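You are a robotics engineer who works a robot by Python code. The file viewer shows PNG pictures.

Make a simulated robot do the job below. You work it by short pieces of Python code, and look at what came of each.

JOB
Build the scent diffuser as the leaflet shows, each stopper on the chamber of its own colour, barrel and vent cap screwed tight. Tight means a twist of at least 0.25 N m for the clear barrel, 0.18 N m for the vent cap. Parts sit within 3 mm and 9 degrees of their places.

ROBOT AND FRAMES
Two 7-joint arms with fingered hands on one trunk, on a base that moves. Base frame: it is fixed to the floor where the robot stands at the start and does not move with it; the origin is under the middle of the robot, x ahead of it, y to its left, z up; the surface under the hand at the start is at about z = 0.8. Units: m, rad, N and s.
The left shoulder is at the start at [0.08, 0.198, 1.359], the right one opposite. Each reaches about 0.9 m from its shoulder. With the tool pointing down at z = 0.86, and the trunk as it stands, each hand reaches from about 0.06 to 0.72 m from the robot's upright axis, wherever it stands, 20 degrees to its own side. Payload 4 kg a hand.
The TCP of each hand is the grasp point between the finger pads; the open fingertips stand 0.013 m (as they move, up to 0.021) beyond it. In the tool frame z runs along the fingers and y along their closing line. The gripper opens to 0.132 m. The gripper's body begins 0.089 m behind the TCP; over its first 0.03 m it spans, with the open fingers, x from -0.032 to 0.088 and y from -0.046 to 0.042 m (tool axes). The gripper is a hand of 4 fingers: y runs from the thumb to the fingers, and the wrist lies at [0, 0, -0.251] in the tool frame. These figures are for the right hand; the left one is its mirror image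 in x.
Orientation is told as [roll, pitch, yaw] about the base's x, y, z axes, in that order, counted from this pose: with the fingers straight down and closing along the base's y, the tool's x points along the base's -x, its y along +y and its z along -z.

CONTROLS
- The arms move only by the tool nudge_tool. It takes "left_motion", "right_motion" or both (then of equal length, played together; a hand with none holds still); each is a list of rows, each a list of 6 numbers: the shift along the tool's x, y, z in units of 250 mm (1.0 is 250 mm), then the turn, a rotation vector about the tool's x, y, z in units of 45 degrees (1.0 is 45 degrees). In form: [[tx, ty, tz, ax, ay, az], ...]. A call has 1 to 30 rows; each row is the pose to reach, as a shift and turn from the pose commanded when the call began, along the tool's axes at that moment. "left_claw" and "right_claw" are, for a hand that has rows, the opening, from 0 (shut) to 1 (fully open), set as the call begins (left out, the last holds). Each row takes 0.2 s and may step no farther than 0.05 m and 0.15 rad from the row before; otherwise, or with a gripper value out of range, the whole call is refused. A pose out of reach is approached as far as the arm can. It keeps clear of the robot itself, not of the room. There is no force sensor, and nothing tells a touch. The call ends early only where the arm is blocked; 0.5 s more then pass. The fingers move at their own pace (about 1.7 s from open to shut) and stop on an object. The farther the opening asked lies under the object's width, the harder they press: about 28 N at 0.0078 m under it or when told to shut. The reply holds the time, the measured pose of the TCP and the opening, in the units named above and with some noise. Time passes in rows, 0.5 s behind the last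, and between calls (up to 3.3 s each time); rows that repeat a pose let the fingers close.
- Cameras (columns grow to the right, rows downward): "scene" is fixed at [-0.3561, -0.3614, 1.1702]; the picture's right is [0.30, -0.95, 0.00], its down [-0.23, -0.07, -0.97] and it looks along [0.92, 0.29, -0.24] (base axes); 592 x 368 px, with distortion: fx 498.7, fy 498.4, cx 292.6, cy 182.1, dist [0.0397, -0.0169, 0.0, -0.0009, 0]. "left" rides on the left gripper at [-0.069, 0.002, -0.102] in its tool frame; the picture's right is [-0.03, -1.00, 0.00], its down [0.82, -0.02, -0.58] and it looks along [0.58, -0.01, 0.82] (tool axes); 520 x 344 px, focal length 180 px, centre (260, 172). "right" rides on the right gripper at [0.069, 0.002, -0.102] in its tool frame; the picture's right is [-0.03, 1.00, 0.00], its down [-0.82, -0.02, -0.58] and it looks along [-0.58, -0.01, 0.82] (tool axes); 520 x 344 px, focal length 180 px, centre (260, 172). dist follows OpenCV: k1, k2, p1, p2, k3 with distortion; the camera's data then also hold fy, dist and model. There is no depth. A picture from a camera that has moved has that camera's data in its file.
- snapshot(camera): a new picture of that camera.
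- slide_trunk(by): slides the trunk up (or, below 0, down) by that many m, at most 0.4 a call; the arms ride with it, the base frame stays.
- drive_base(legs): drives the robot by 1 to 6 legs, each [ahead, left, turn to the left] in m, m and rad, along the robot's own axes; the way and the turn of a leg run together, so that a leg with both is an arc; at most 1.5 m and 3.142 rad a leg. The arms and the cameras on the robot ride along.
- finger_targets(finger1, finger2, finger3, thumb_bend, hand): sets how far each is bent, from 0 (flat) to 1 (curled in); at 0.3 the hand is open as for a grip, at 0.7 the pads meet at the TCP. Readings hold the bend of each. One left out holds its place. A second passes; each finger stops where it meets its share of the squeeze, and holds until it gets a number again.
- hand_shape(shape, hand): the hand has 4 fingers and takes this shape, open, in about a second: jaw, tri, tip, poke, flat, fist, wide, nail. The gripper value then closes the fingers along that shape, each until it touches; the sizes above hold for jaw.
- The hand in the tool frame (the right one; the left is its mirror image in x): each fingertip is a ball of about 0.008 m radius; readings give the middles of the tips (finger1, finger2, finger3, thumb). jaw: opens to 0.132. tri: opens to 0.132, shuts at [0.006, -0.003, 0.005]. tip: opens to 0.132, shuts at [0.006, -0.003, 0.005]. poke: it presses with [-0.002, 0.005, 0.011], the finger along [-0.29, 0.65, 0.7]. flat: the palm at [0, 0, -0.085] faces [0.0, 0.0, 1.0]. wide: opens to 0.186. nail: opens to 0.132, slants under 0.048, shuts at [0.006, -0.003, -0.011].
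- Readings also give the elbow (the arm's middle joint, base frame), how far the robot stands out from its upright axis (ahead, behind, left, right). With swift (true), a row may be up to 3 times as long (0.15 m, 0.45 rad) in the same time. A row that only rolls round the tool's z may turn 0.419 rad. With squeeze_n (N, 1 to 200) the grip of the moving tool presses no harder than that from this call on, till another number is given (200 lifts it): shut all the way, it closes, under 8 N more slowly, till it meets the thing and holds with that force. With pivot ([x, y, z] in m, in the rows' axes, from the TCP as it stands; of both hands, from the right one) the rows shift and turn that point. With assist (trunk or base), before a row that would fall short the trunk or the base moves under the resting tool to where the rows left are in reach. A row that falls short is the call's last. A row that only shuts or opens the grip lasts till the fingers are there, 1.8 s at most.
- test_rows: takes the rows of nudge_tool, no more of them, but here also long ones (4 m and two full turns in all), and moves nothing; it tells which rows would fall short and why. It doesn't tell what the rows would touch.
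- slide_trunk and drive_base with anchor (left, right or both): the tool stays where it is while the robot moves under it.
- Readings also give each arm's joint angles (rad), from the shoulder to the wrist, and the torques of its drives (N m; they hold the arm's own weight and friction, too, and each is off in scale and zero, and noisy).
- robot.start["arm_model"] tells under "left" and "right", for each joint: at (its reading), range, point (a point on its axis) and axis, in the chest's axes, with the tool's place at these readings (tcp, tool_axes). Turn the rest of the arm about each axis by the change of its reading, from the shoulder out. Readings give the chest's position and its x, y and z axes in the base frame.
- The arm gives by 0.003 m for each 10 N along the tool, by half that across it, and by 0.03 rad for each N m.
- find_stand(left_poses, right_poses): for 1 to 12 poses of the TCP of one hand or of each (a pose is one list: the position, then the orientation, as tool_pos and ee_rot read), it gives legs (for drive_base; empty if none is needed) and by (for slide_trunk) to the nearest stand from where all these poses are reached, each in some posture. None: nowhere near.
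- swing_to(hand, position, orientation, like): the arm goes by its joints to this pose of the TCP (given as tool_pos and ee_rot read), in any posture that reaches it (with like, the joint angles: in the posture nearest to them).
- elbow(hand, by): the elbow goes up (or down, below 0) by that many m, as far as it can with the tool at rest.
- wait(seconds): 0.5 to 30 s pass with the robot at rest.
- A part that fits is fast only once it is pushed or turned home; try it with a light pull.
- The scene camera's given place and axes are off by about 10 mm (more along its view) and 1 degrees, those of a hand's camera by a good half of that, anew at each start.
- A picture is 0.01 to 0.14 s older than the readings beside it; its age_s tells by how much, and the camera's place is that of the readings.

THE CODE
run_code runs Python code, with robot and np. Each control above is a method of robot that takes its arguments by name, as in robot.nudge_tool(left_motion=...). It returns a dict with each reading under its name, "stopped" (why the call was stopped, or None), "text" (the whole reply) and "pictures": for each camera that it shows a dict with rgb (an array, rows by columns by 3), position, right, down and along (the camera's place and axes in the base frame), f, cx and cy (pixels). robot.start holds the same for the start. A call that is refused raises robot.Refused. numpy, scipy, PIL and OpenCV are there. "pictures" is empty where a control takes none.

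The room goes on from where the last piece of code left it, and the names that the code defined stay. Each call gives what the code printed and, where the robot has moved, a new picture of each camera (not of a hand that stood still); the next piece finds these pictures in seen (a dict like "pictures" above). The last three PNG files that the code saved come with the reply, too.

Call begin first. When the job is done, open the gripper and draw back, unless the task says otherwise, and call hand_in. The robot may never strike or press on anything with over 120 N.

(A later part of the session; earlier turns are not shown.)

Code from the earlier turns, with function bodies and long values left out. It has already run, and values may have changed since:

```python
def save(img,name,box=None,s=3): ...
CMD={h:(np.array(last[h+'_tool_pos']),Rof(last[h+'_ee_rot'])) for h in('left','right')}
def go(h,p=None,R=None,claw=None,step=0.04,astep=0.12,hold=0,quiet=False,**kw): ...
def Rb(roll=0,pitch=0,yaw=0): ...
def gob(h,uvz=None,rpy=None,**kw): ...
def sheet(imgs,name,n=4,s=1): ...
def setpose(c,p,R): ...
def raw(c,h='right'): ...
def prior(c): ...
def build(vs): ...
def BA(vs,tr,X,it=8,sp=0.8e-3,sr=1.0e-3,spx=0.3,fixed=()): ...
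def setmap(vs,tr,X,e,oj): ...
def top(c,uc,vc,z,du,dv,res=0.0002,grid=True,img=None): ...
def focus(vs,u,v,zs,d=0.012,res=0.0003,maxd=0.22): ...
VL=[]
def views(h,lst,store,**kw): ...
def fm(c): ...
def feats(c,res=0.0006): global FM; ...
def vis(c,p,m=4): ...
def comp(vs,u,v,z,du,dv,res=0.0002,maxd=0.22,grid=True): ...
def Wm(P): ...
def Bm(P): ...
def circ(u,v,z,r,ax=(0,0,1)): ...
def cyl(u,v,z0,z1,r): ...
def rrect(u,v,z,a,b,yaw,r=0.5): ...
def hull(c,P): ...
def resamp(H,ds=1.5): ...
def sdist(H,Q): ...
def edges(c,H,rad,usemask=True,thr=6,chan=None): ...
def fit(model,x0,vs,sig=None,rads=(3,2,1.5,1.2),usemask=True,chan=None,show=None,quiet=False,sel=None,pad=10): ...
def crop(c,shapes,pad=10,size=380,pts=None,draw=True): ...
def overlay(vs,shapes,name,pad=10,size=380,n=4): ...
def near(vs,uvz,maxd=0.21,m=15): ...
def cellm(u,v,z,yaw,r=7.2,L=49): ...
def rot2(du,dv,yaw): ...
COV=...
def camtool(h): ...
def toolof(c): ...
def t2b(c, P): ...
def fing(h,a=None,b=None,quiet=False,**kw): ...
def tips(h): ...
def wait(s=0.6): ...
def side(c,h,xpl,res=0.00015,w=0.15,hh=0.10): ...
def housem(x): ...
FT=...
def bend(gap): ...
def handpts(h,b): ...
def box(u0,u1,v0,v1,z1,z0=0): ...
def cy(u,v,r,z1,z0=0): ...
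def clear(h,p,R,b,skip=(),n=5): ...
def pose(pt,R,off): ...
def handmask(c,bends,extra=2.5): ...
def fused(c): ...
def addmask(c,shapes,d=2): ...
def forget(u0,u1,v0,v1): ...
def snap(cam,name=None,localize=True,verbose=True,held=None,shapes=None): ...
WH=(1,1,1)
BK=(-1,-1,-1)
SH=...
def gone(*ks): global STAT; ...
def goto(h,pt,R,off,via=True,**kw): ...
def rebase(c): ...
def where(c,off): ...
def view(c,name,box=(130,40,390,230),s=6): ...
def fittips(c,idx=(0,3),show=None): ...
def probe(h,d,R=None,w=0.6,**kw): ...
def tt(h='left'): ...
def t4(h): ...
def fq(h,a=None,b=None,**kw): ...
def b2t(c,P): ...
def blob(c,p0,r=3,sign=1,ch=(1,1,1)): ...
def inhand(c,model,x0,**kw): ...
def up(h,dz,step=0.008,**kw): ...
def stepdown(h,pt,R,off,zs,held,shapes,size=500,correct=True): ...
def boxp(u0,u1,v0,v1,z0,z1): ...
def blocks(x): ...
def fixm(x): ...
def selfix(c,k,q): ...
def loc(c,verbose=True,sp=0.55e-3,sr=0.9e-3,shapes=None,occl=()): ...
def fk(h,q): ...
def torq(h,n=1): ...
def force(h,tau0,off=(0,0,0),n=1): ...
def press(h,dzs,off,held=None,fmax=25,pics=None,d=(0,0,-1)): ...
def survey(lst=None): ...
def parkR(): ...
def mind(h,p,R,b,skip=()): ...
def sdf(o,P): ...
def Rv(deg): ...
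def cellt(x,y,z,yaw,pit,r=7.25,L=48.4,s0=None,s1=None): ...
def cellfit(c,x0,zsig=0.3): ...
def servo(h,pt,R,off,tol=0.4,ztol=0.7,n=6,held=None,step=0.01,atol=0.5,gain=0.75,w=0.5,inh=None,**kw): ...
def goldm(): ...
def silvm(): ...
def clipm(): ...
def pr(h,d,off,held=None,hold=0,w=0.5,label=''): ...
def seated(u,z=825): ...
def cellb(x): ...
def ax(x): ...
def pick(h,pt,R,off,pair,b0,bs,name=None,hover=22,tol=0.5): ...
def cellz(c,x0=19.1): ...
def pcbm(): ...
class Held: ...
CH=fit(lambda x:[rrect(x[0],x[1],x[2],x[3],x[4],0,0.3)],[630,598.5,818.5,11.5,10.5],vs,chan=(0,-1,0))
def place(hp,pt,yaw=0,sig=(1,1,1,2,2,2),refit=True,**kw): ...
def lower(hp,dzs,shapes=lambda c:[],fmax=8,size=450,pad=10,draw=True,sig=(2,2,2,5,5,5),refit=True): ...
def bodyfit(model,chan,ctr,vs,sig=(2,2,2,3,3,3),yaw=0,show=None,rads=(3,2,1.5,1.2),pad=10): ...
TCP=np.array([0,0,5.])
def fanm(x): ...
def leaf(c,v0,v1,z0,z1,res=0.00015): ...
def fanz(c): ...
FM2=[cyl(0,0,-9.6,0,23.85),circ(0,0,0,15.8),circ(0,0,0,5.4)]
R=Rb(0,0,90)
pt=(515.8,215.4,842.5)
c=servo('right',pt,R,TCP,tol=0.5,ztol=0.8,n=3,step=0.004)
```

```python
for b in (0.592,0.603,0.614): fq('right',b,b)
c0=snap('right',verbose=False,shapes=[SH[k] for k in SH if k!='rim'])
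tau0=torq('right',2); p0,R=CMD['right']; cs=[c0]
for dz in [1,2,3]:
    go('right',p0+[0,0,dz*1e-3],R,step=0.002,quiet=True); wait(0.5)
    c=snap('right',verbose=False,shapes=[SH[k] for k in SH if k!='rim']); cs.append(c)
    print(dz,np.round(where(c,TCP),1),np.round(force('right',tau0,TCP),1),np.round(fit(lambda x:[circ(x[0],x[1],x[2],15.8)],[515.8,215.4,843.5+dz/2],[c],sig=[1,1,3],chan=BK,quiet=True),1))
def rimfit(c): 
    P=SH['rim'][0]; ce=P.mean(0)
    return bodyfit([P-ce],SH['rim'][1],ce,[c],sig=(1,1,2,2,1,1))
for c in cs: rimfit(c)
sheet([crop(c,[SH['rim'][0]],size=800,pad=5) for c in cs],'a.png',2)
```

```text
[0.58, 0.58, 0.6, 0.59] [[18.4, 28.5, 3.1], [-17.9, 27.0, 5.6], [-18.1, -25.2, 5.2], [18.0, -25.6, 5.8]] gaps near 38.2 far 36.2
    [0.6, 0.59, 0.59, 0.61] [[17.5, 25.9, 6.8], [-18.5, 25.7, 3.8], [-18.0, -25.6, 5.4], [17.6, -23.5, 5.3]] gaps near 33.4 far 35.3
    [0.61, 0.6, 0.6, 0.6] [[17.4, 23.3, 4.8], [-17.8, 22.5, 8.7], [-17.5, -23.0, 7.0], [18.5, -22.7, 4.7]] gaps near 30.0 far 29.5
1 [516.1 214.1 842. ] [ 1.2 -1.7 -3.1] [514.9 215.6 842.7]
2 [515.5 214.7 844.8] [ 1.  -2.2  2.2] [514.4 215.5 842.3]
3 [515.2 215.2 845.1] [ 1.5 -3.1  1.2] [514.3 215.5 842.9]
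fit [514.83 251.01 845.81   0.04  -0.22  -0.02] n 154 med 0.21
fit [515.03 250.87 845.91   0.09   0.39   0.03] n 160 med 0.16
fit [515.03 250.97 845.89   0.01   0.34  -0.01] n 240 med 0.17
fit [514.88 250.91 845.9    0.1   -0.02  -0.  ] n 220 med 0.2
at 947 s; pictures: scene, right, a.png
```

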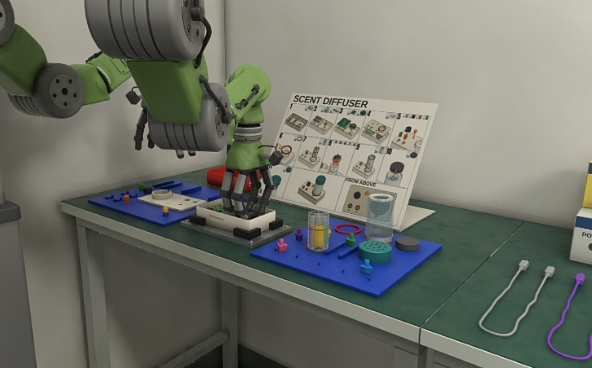

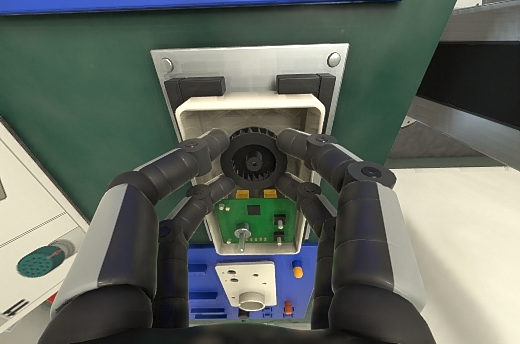

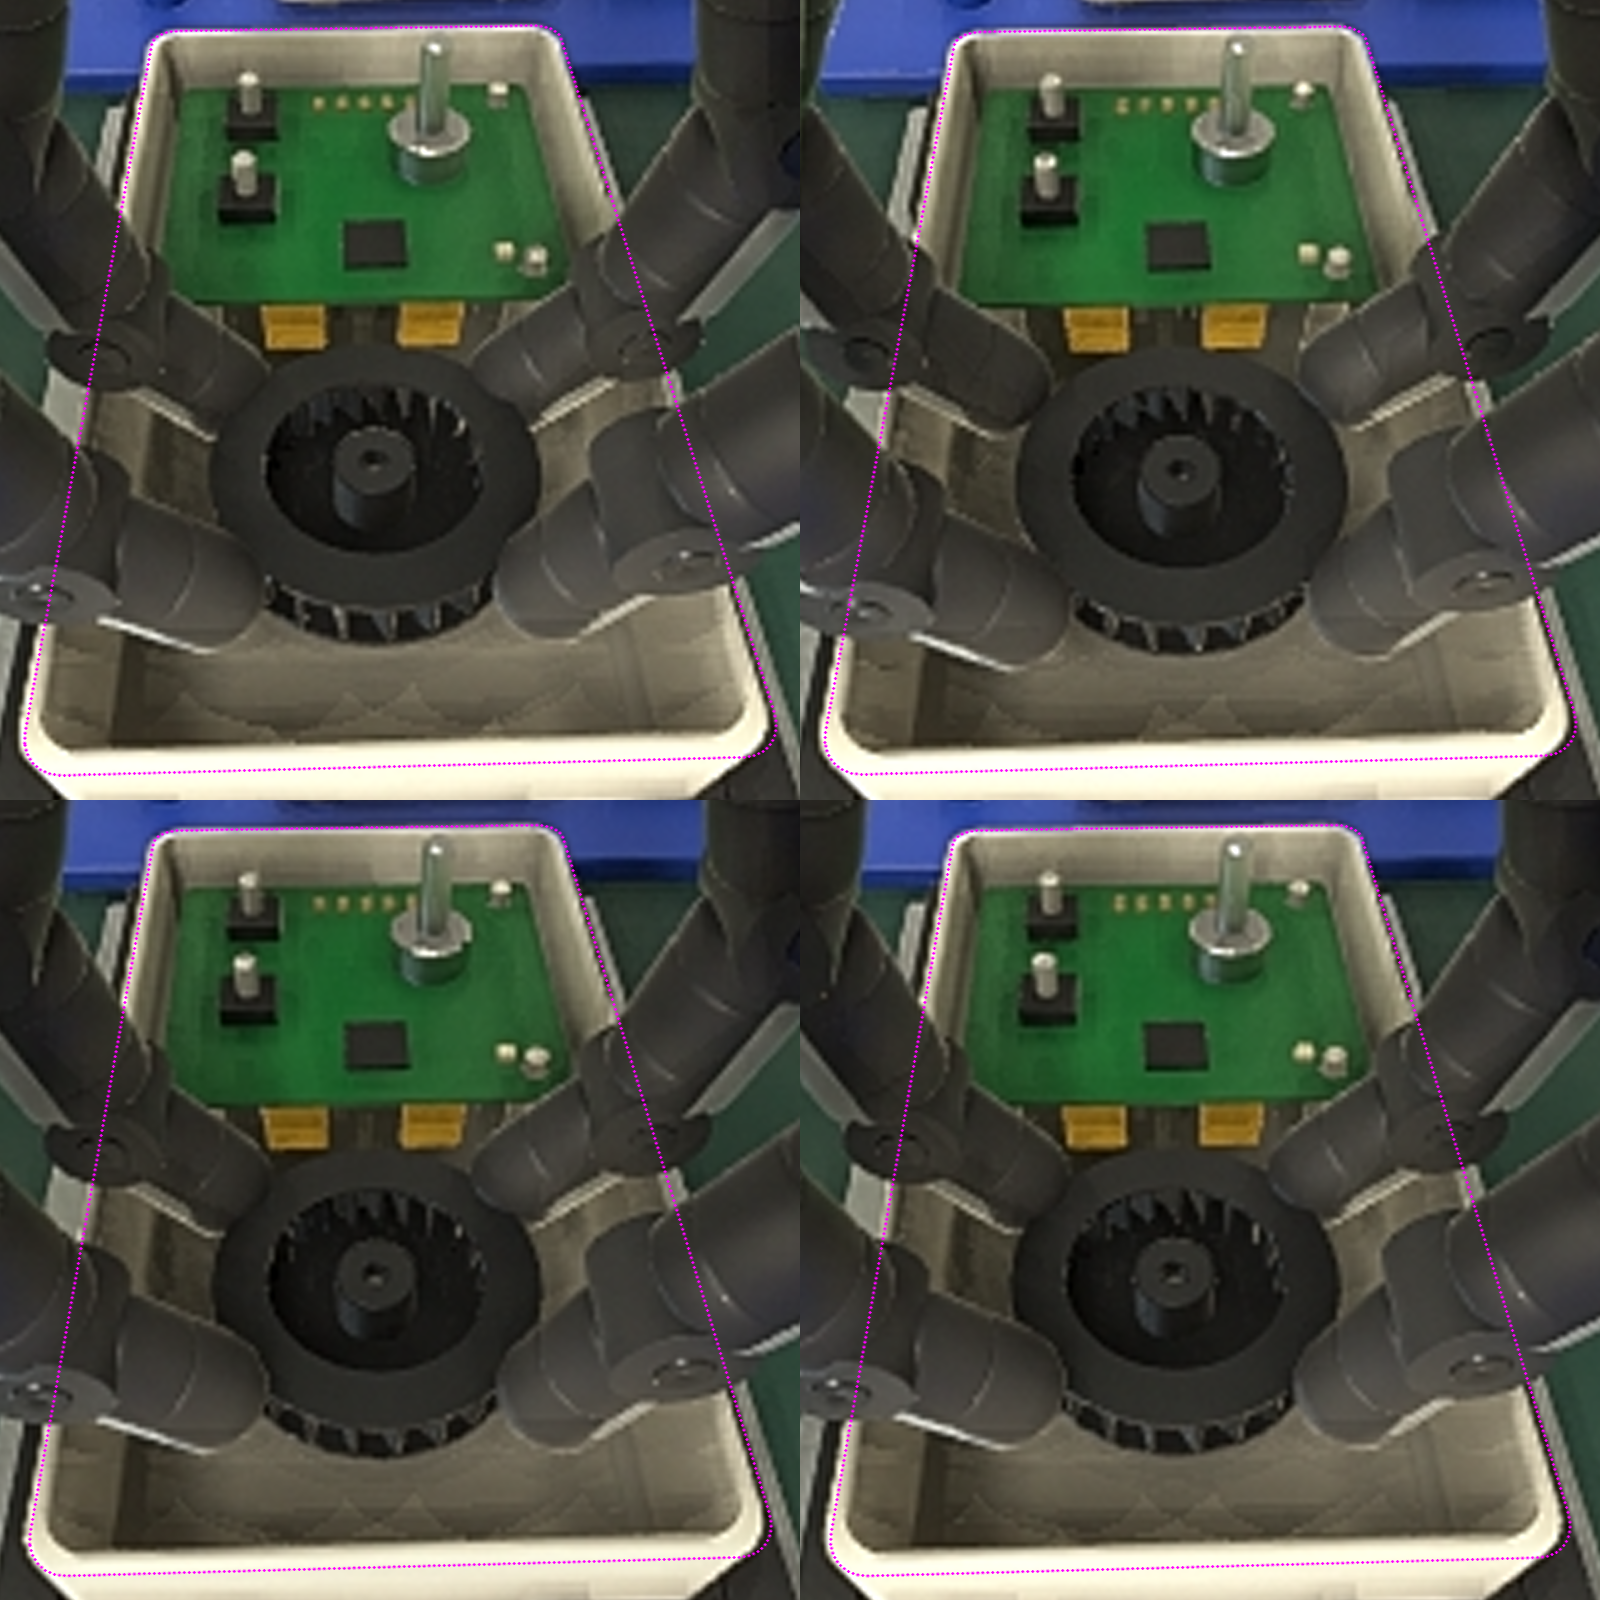

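```python
fq('right',0.585,0.585)
NR=[SH[k] for k in SH if k!='rim']
c=servo('right',(515.0,215.2,840.3),R,TCP,tol=0.6,ztol=0.7,n=3,step=0.003); t4('right')
for b in (0.597,0.608,0.618): fq('right',b,b)
c0=snap('right',verbose=False,shapes=NR); print(np.round(t2b(c0,c0['tips']),1))
tau0=torq('right',2); p0,R=CMD['right']; cs=[c0]
for dz in [1.5,3,4]:
    go('right',p0+[0,0,dz*1e-3],R,step=0.002,quiet=True); wait(0.5)
    c=snap('right',verbose=False,shapes=NR); cs.append(c)
    print(dz,np.round(where(c,TCP),1),np.round(force('right',tau0,TCP),1),np.round(t2b(c,c['tips'])[:,2],1),np.round(fit(lambda x:[circ(x[0],x[1],x[2],15.8)],[515.,215.4,843.5+dz/2],[c],sig=[1,1,3],chan=BK,quiet=True),1))
    x=rimfit(c)
    if x[2]>846.5: break
sheet([crop(c,[SH['rim'][0]],size=800,pad=5) for c in cs],'a.png',2)
```

```text
[0.58, 0.58, 0.58, 0.6] [[17.9, 27.1, 5.0], [-17.6, 26.6, 4.4], [-17.4, -28.6, 4.7], [19.0, -25.5, 6.3]] gaps near 36.6 far 39.2
  servo err [ 1.17 -0.24  1.56] [ 0.33 -0.19 -0.15]
  servo err [ 1.22 -0.18  1.48] [ 0.38 -0.22 -0.13]
  servo err [0.45 0.07 1.15] [ 0.35 -0.23 -0.11]
    [0.59, 0.59, 0.58, 0.6] [[17.8, 26.3, 6.6], [-17.7, 25.8, 7.1], [-17.9, -27.2, 5.0], [19.0, -25.5, 6.3]] gaps near 35.8 far 37.0
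    [0.61, 0.6, 0.59, 0.58] [[16.8, 24.2, 5.2], [-17.9, 24.3, 6.4], [-17.6, -26.2, 5.2], [18.2, -26.0, 4.4]] gaps near 34.2 far 34.5
    [0.61, 0.61, 0.59, 0.59] [[17.6, 23.4, 4.1], [-18.4, 22.3, 3.7], [-17.6, -26.2, 5.2], [19.0, -24.5, 4.3]] gaps near 31.9 far 32.5
    [0.63, 0.62, 0.59, 0.6] [[18.7, 19.8, 3.7], [-17.8, 21.0, 6.0], [-18.1, -26.7, 4.8], [19.9, -27.2, 6.7]] gaps near 31.1 far 31.7
[[493.3 196.7 840.4]
 [492.2 233.2 838.3]
 [539.9 233.4 839.5]
 [540.3 195.4 837.3]]
1.5 [512.4 215.4 839.5] [-1.1 -0.4 -2.2] [839.4 839.7 839.5 837.4] [516.2 216.3 843.8]
fit [515.48 251.05 845.93   0.06   0.33   0.15] n 225 med 0.18
3 [515.5 215.  841.9] [ 5.6  0.5 -0.9] [840.4 842.2 840.9 841.5] [514.6 215.4 844.1]
fit [514.82 250.85 846.03   0.1    0.4   -0.02] n 157 med 0.09
4 [515.3 214.8 842.2] [ 5.3  1.  -4.1] [840.7 842.5 841.2 841.8] [512.1 215.6 845.4]
fit [514.74 250.83 846.01   0.15   0.16   0.02] n 198 med 0.16
at 960 s; pictures: scene, a.png
```

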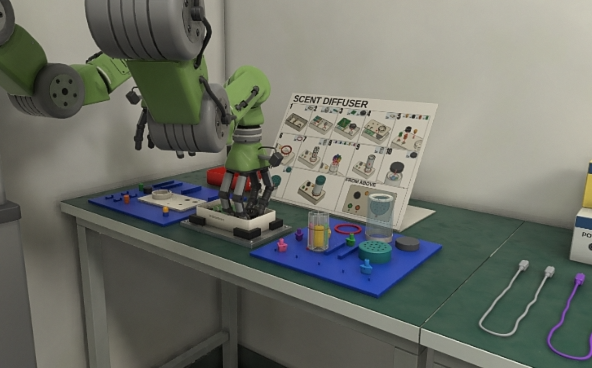

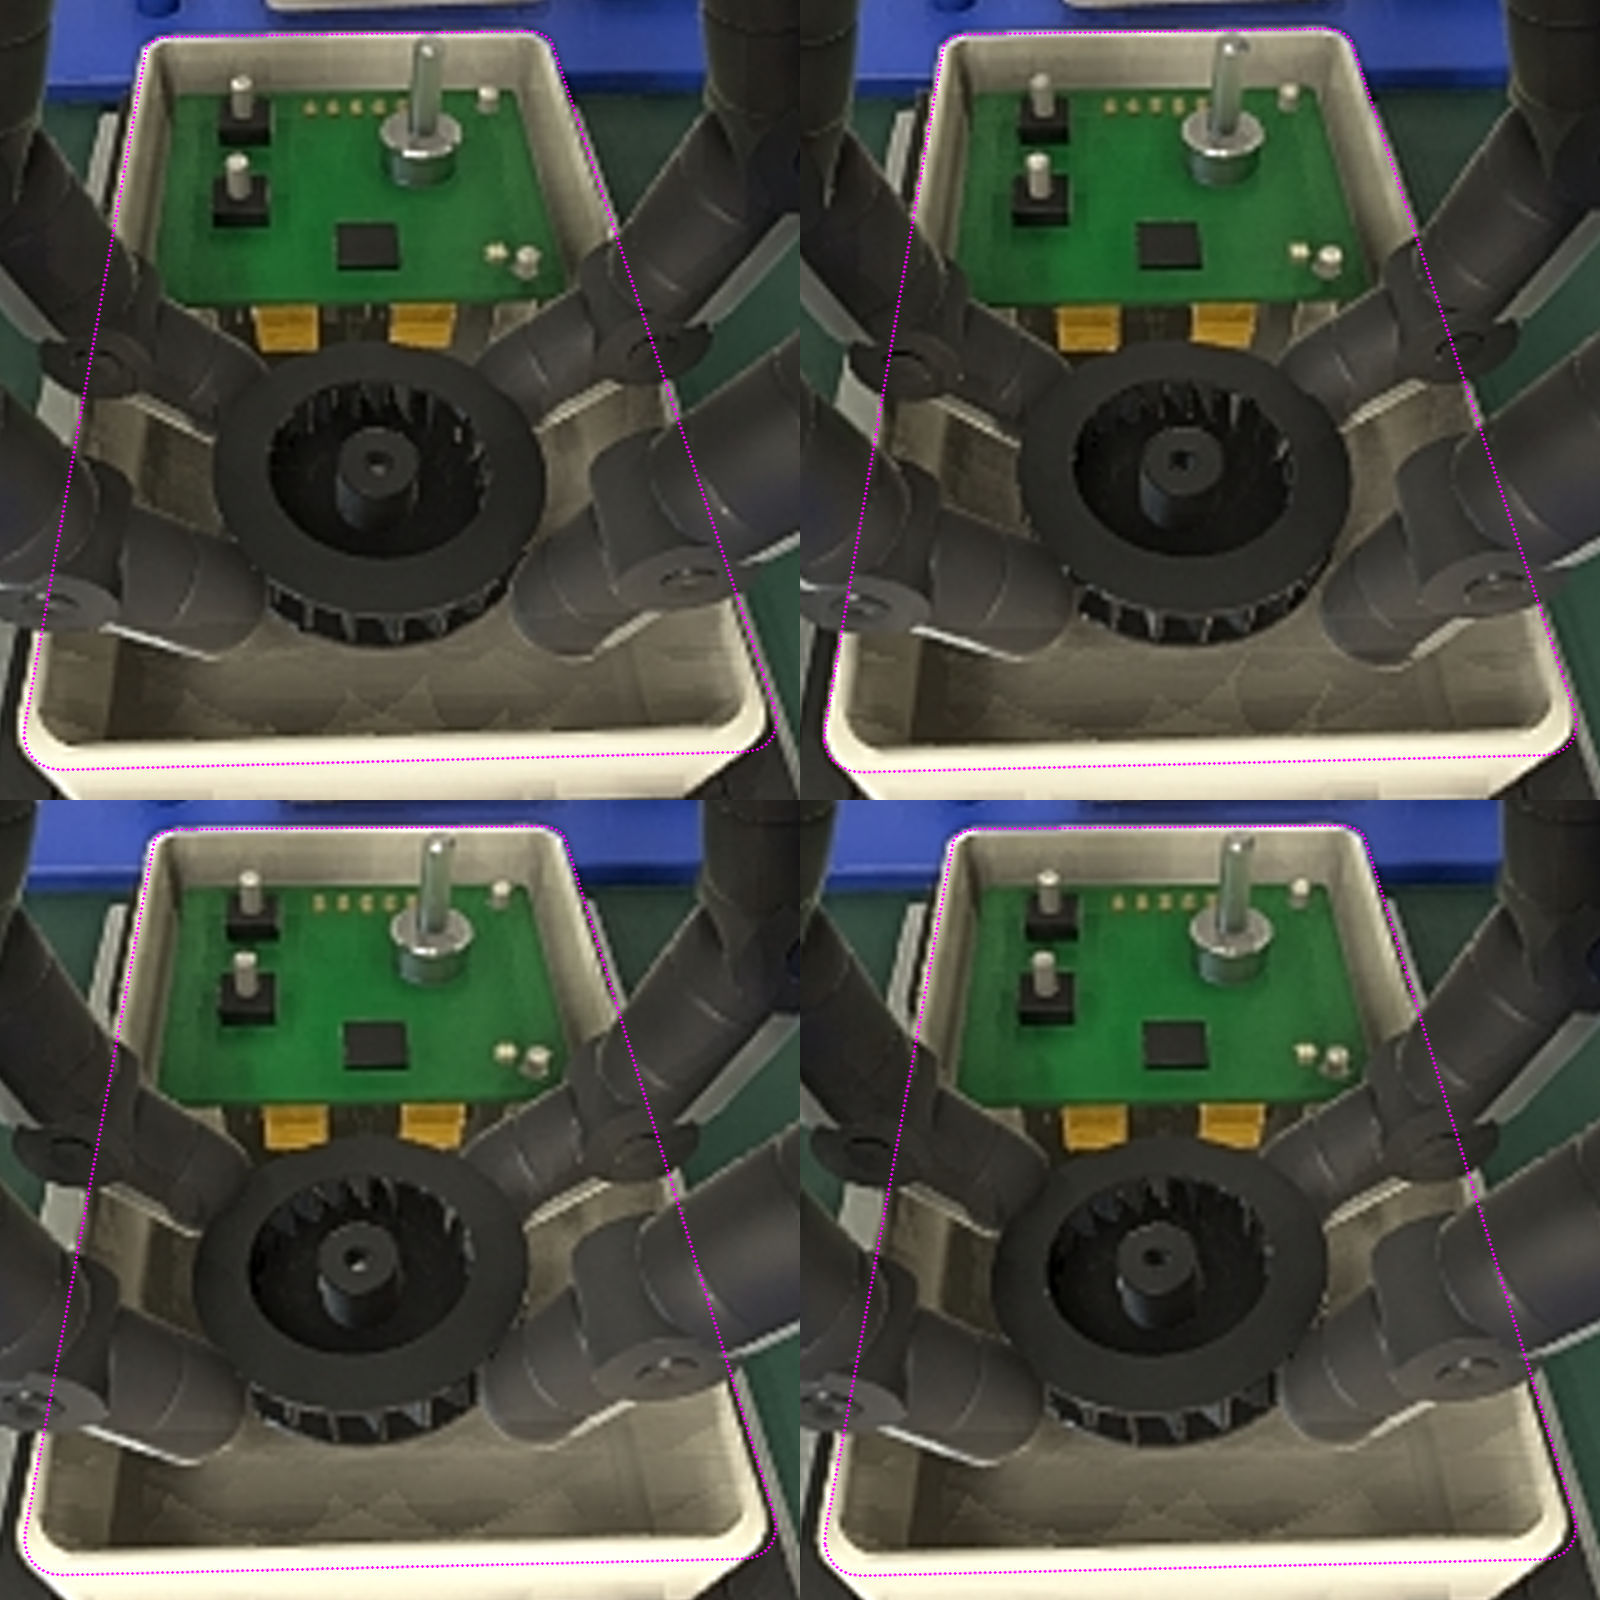

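```python
cs=[]
for du,dz in [(1.5,4),(2.5,4),(2.5,5.5)]:
    go('right',p0+Wm((du,0,dz)),R,step=0.002,quiet=True); wait(0.7)
    c=snap('right',verbose=False,shapes=NR); cs.append(c)
    print(du,dz,np.round(where(c,TCP),1),np.round(force('right',tau0,TCP,2),1),np.round(t2b(c,c['tips']),1).tolist(),np.round(fit(lambda x:[circ(x[0],x[1],x[2],15.8)],[514.,215.4,845],[c],sig=[2,1,3],chan=BK,quiet=True,rads=(4,3,2,1.2)),1))
    x=rimfit(c)
    if x[2]>846.5: break
sheet([crop(c,[SH['rim'][0]],size=800,pad=5) for c in cs],'a.png',2)
```

```text
1.5 4 [515.5 215.  842.1] [ 4.   0.1 -3.8] [[489.1, 196.7, 840.7], [489.1, 234.2, 842.4], [536.5, 232.9, 841.1], [535.1, 197.2, 841.8]] [511.6 216.9 843.9]
fit [514.72 250.95 845.95   0.06   0.1   -0.  ] n 156 med 0.17
2.5 4 [517.5 215.2 841.8] [ 0.5 -0.2 -4.9] [[498.6, 196.5, 842.2], [498.6, 233.4, 842.0], [546.0, 233.3, 841.8], [543.2, 196.1, 840.9]] [512.5 216.7 844.2]
fit [514.63 251.41 846.03   0.11  -0.31   0.  ] n 155 med 0.19
2.5 5.5 [515.7 216.2 842.5] [ 1.4 -0.2 -5.1] [[489.6, 198.1, 842.2], [489.6, 234.6, 841.0], [538.1, 234.1, 841.6], [540.0, 198.1, 841.4]] [512.9 217.5 844.5]
fit [514.85 251.38 845.95   0.     0.43  -0.03] n 161 med 0.12
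at 966 s; pictures: scene, right, a.png
```

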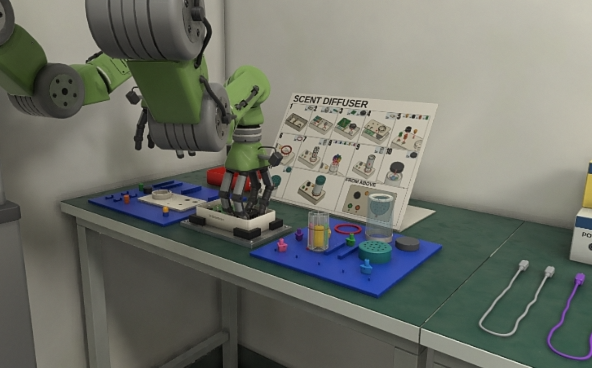

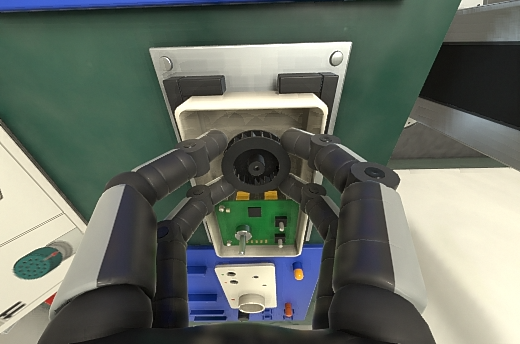

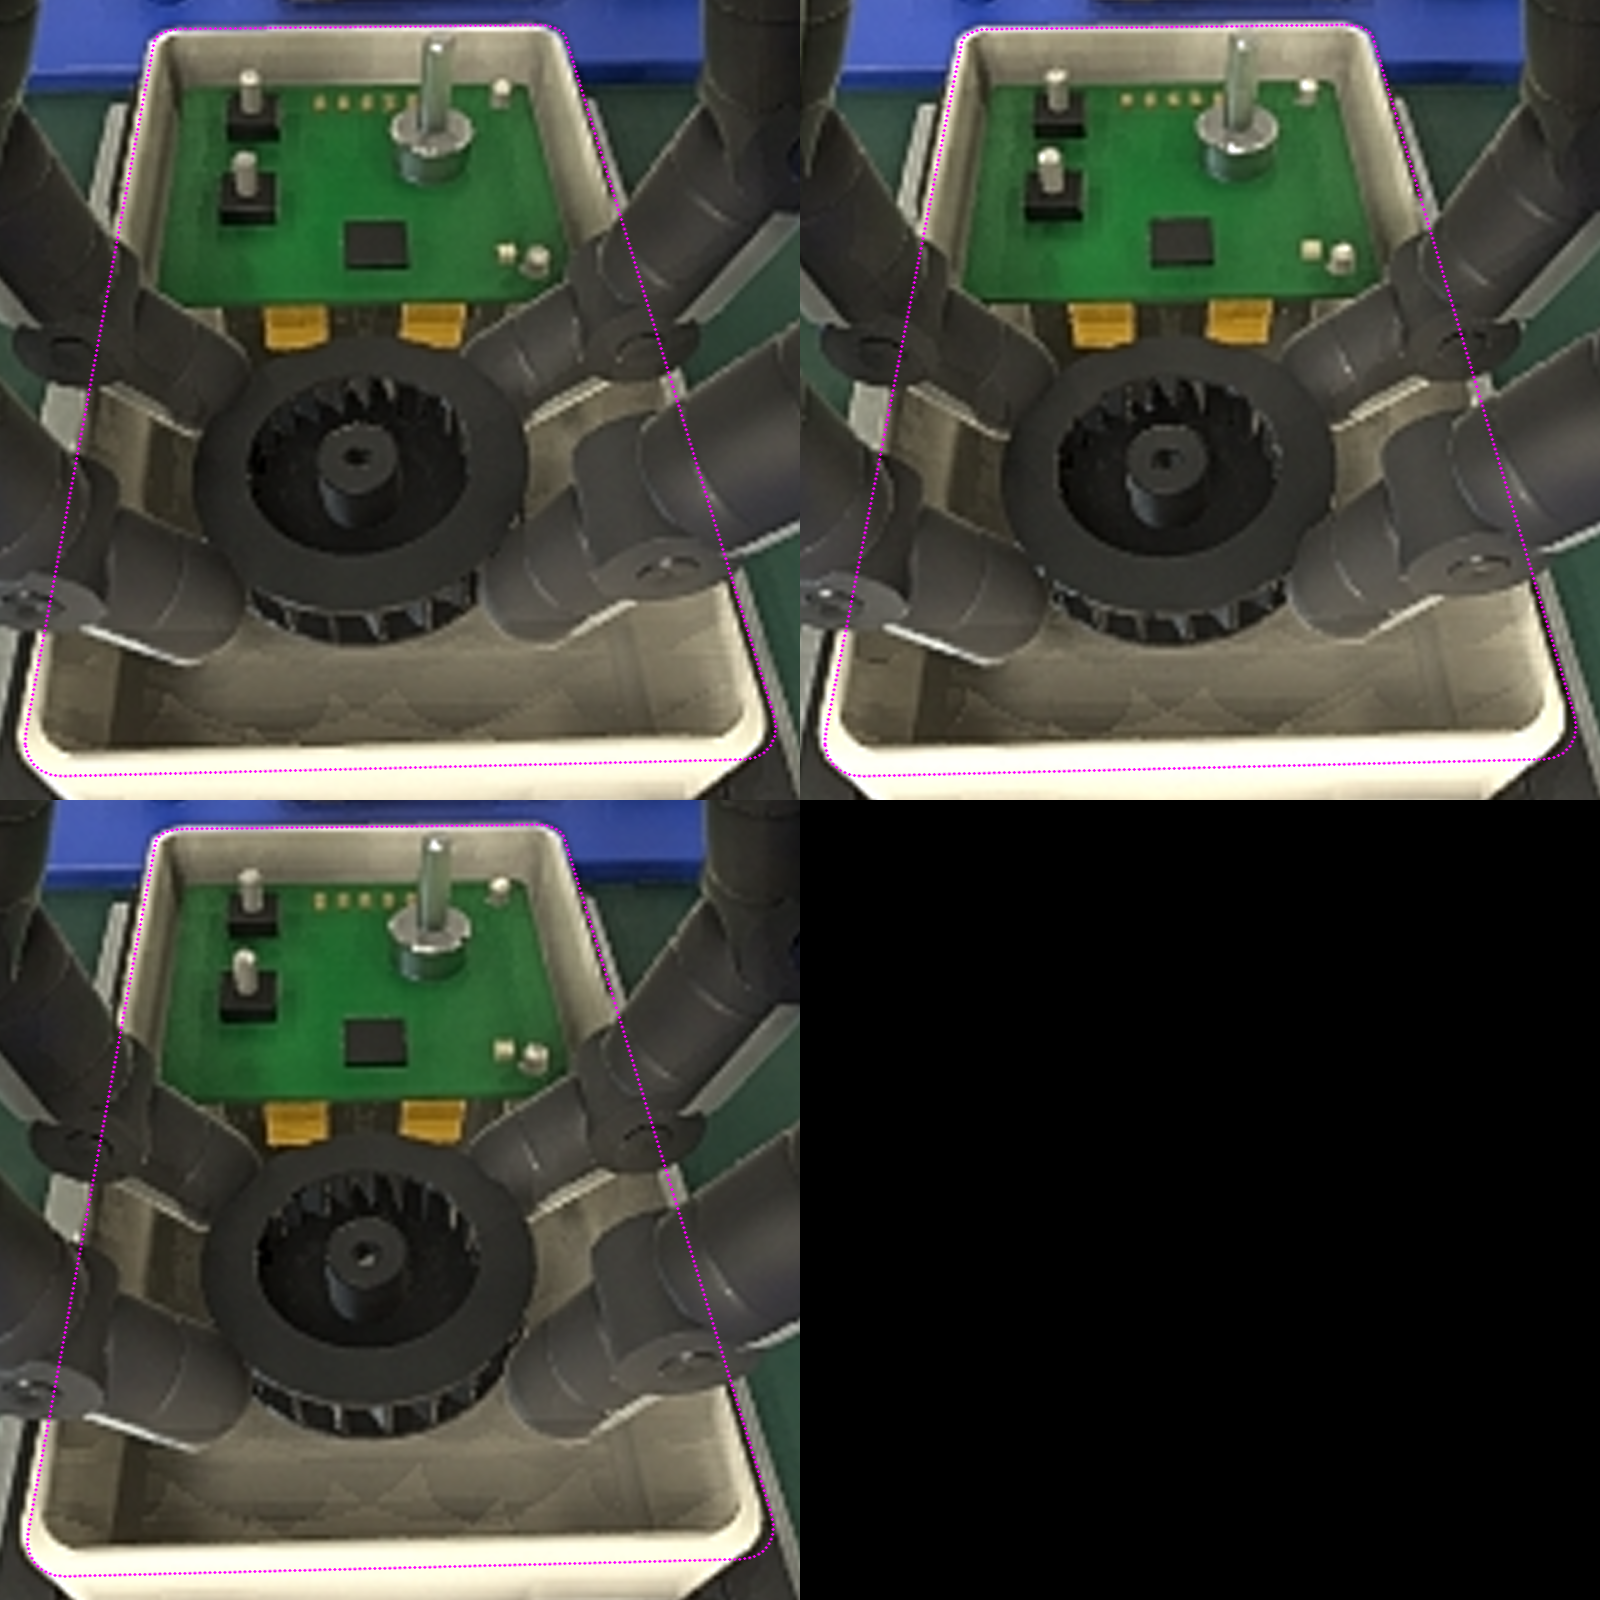

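```python
go('right',p0+Wm((1,0,2.5)),R,step=0.002,quiet=True)
fq('right',0.6,0.6); fq('right',0.582,0.582); wait(0.5); t4('right')
up('right',15,0.003); up('right',40,0.015)
fing('right',0.3,0.3,quiet=True); wait(0.8)
V5=[]; rim=SH.pop('rim',None); views('right',[((0.53,0.27,0.905),(0,0,90)),((0.50,0.26,0.905),(0,0,170)),((0.52,0.23,0.93),(0,0,80)),((0.55,0.25,0.905),(0,10,0))],V5,verbose=False); SH['rim']=rim
xb=bodyfit(FM2,[BK,BK,WH],(515.,215.4,843),V5,show='a.png')
P=rim[0]; ce=P.mean(0); xr=bodyfit([P-ce],rim[1],ce,V5,sig=(1,1,2,2,1,1),show='b.png'); print(ce)
```

```text
[0.6, 0.6, 0.6, 0.6] [[17.2, 23.8, 6.0], [-17.6, 23.1, 4.9], [-18.0, -24.7, 5.9], [17.9, -24.1, 4.7]] gaps near 31.9 far 31.8
    [0.57, 0.56, 0.59, 0.59] [[18.0, 30.0, 5.2], [-17.6, 31.0, 4.1], [-18.0, -25.9, 5.3], [17.7, -24.9, 4.9]] gaps near 38.9 far 40.9
    [0.57, 0.56, 0.59, 0.59] [[18.0, 30.0, 5.2], [-17.6, 31.0, 4.1], [-18.0, -25.9, 5.3], [17.7, -24.9, 4.9]] gaps near 38.9 far 40.9
right uvz [0.5498 0.2512 0.8999] rpy [-0.  10.1  0.1] w 0.1334 err mm [-0.2  1.2 -5.1] deg [-0.   0.1  0.1] q [-0.49  0.33  0.35  1.14  2.17  2.59  1.02]
fit [514.71 215.45 843.44   0.36  -0.05  -0.44] n 793 med 0.16
fit [514.73 251.14 845.88   0.03   0.13  -0.01] n 1188 med 0.23
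[515.6779 250.83   845.9469]
at 986 s; pictures: scene, right, a.png, b.png
```

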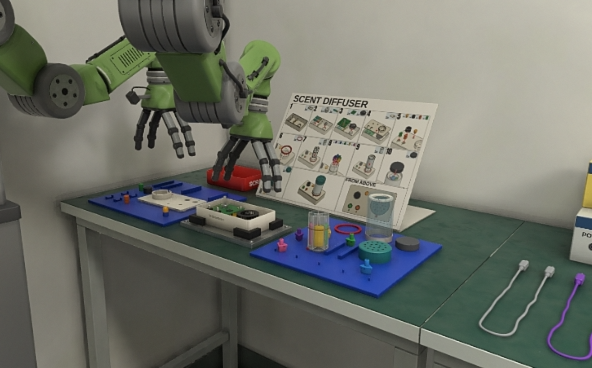

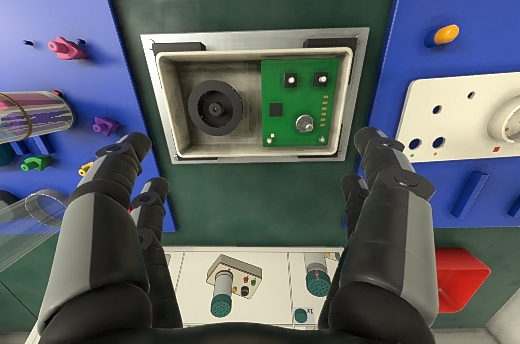

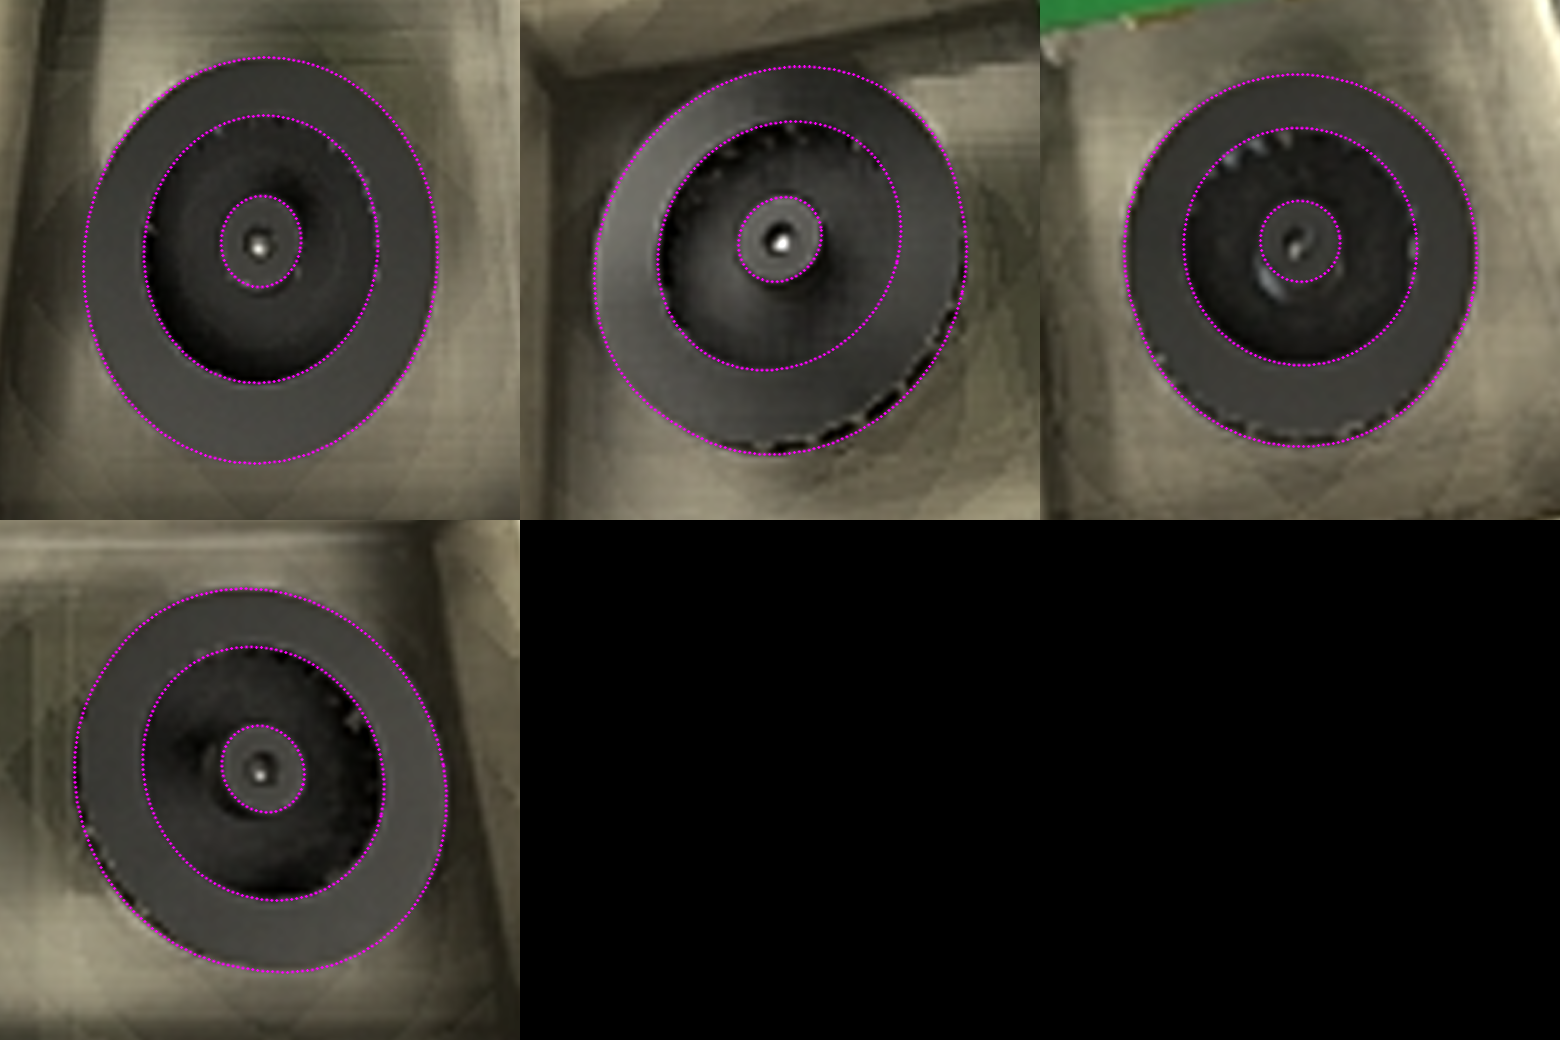

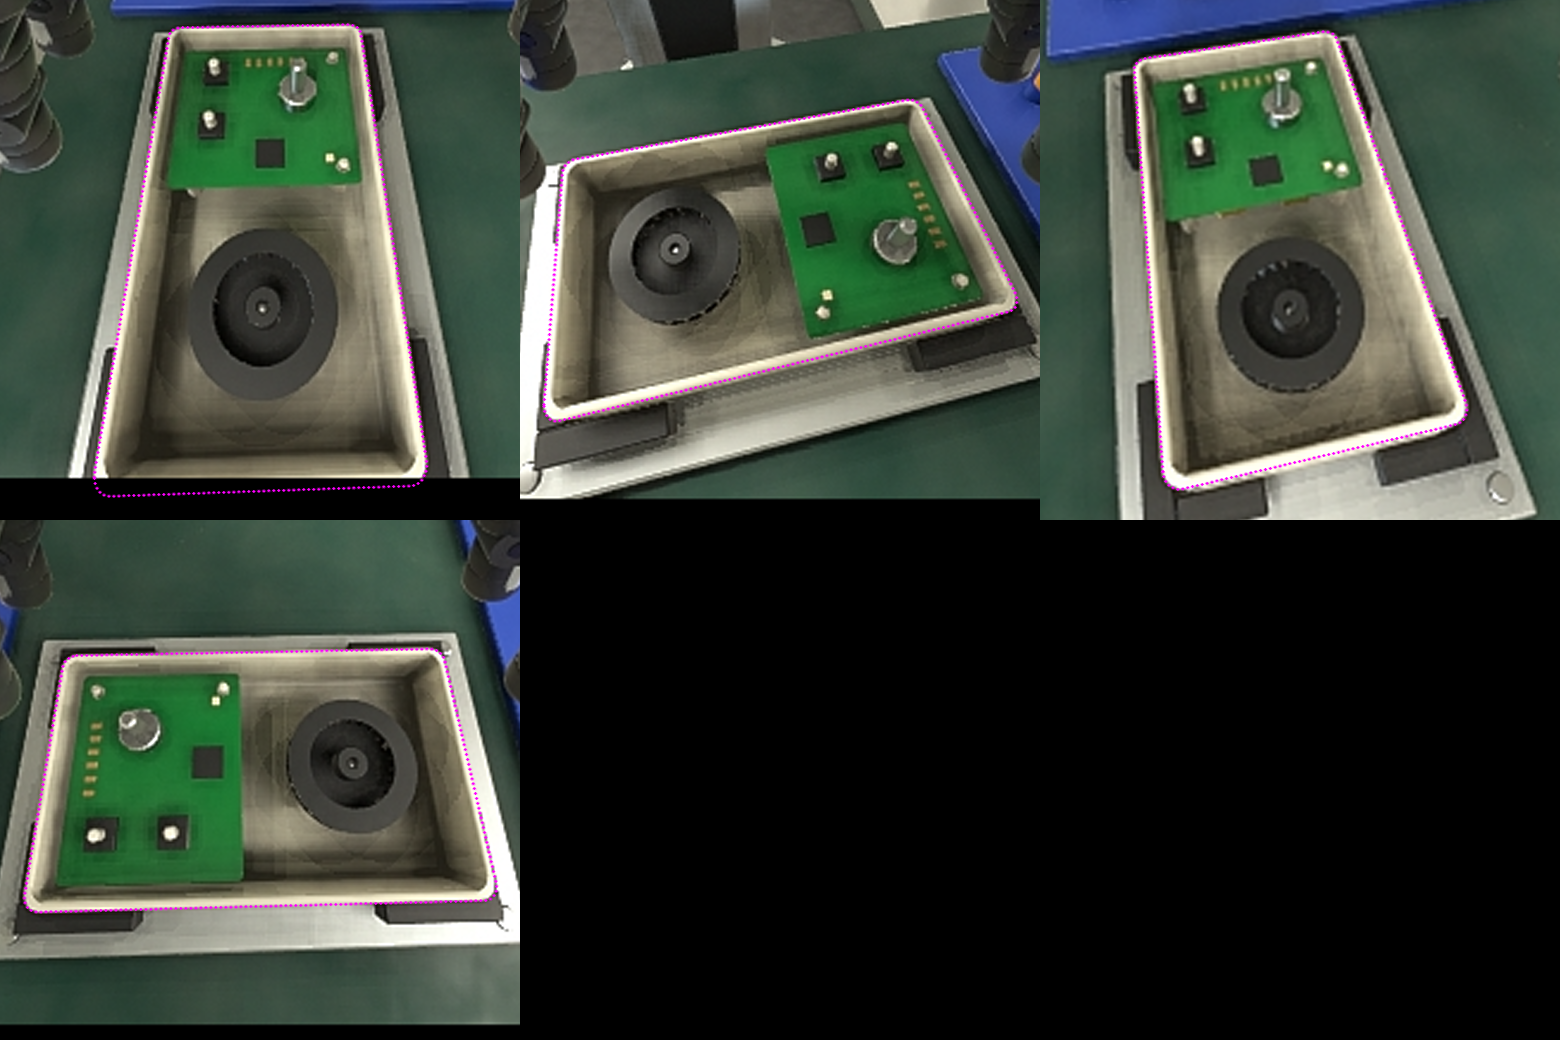

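```python
HC=np.array([514.73,251.2]); SH['rim']=(rim[0]+[HC[0]-ce[0],HC[1]-ce[1],0],)+tuple(rim[1:])
gob('right',(0.53,0.15,0.97),(0,0,0),quiet=True); gob('right',(0.52,-0.03,1.0),(0,0,0),quiet=True)
print(COV,CH,[ (k,len(SH[k])) for k in SH])
vs=near(VL,(533,521,825),0.2)[:12]; print(len(vs))
overlay(vs,[circ(533,520.8,830,23)],'a.png',pad=8)
save(comp(VL,0.535,0.485,0.8162,0.11,0.18,res=0.00012),'b.png',None,1)
```

```text
[534.6666 484.7902 816.1867  88.7812 156.7433   2.7223 557.841  454.9197   6.2775 559.034  429.0143 522.6741 439.2674   4.0843 510.0783 471.0019   0.5169] [631.9907 598.5936 818.397   12.1541  11.8481] [('cover', 2), ('ch1', 2), ('ch2', 2), ('ch3', 2), ('blk0', 3), ('blk1', 3), ('blk2', 3), ('blk3', 3), ('blk4', 3), ('blk5', 3), ('blk6', 3), ('blk7', 3), ('plate', 3), ('rim', 2)]
12
at 989 s; pictures: scene, right, a.png, b.png
```

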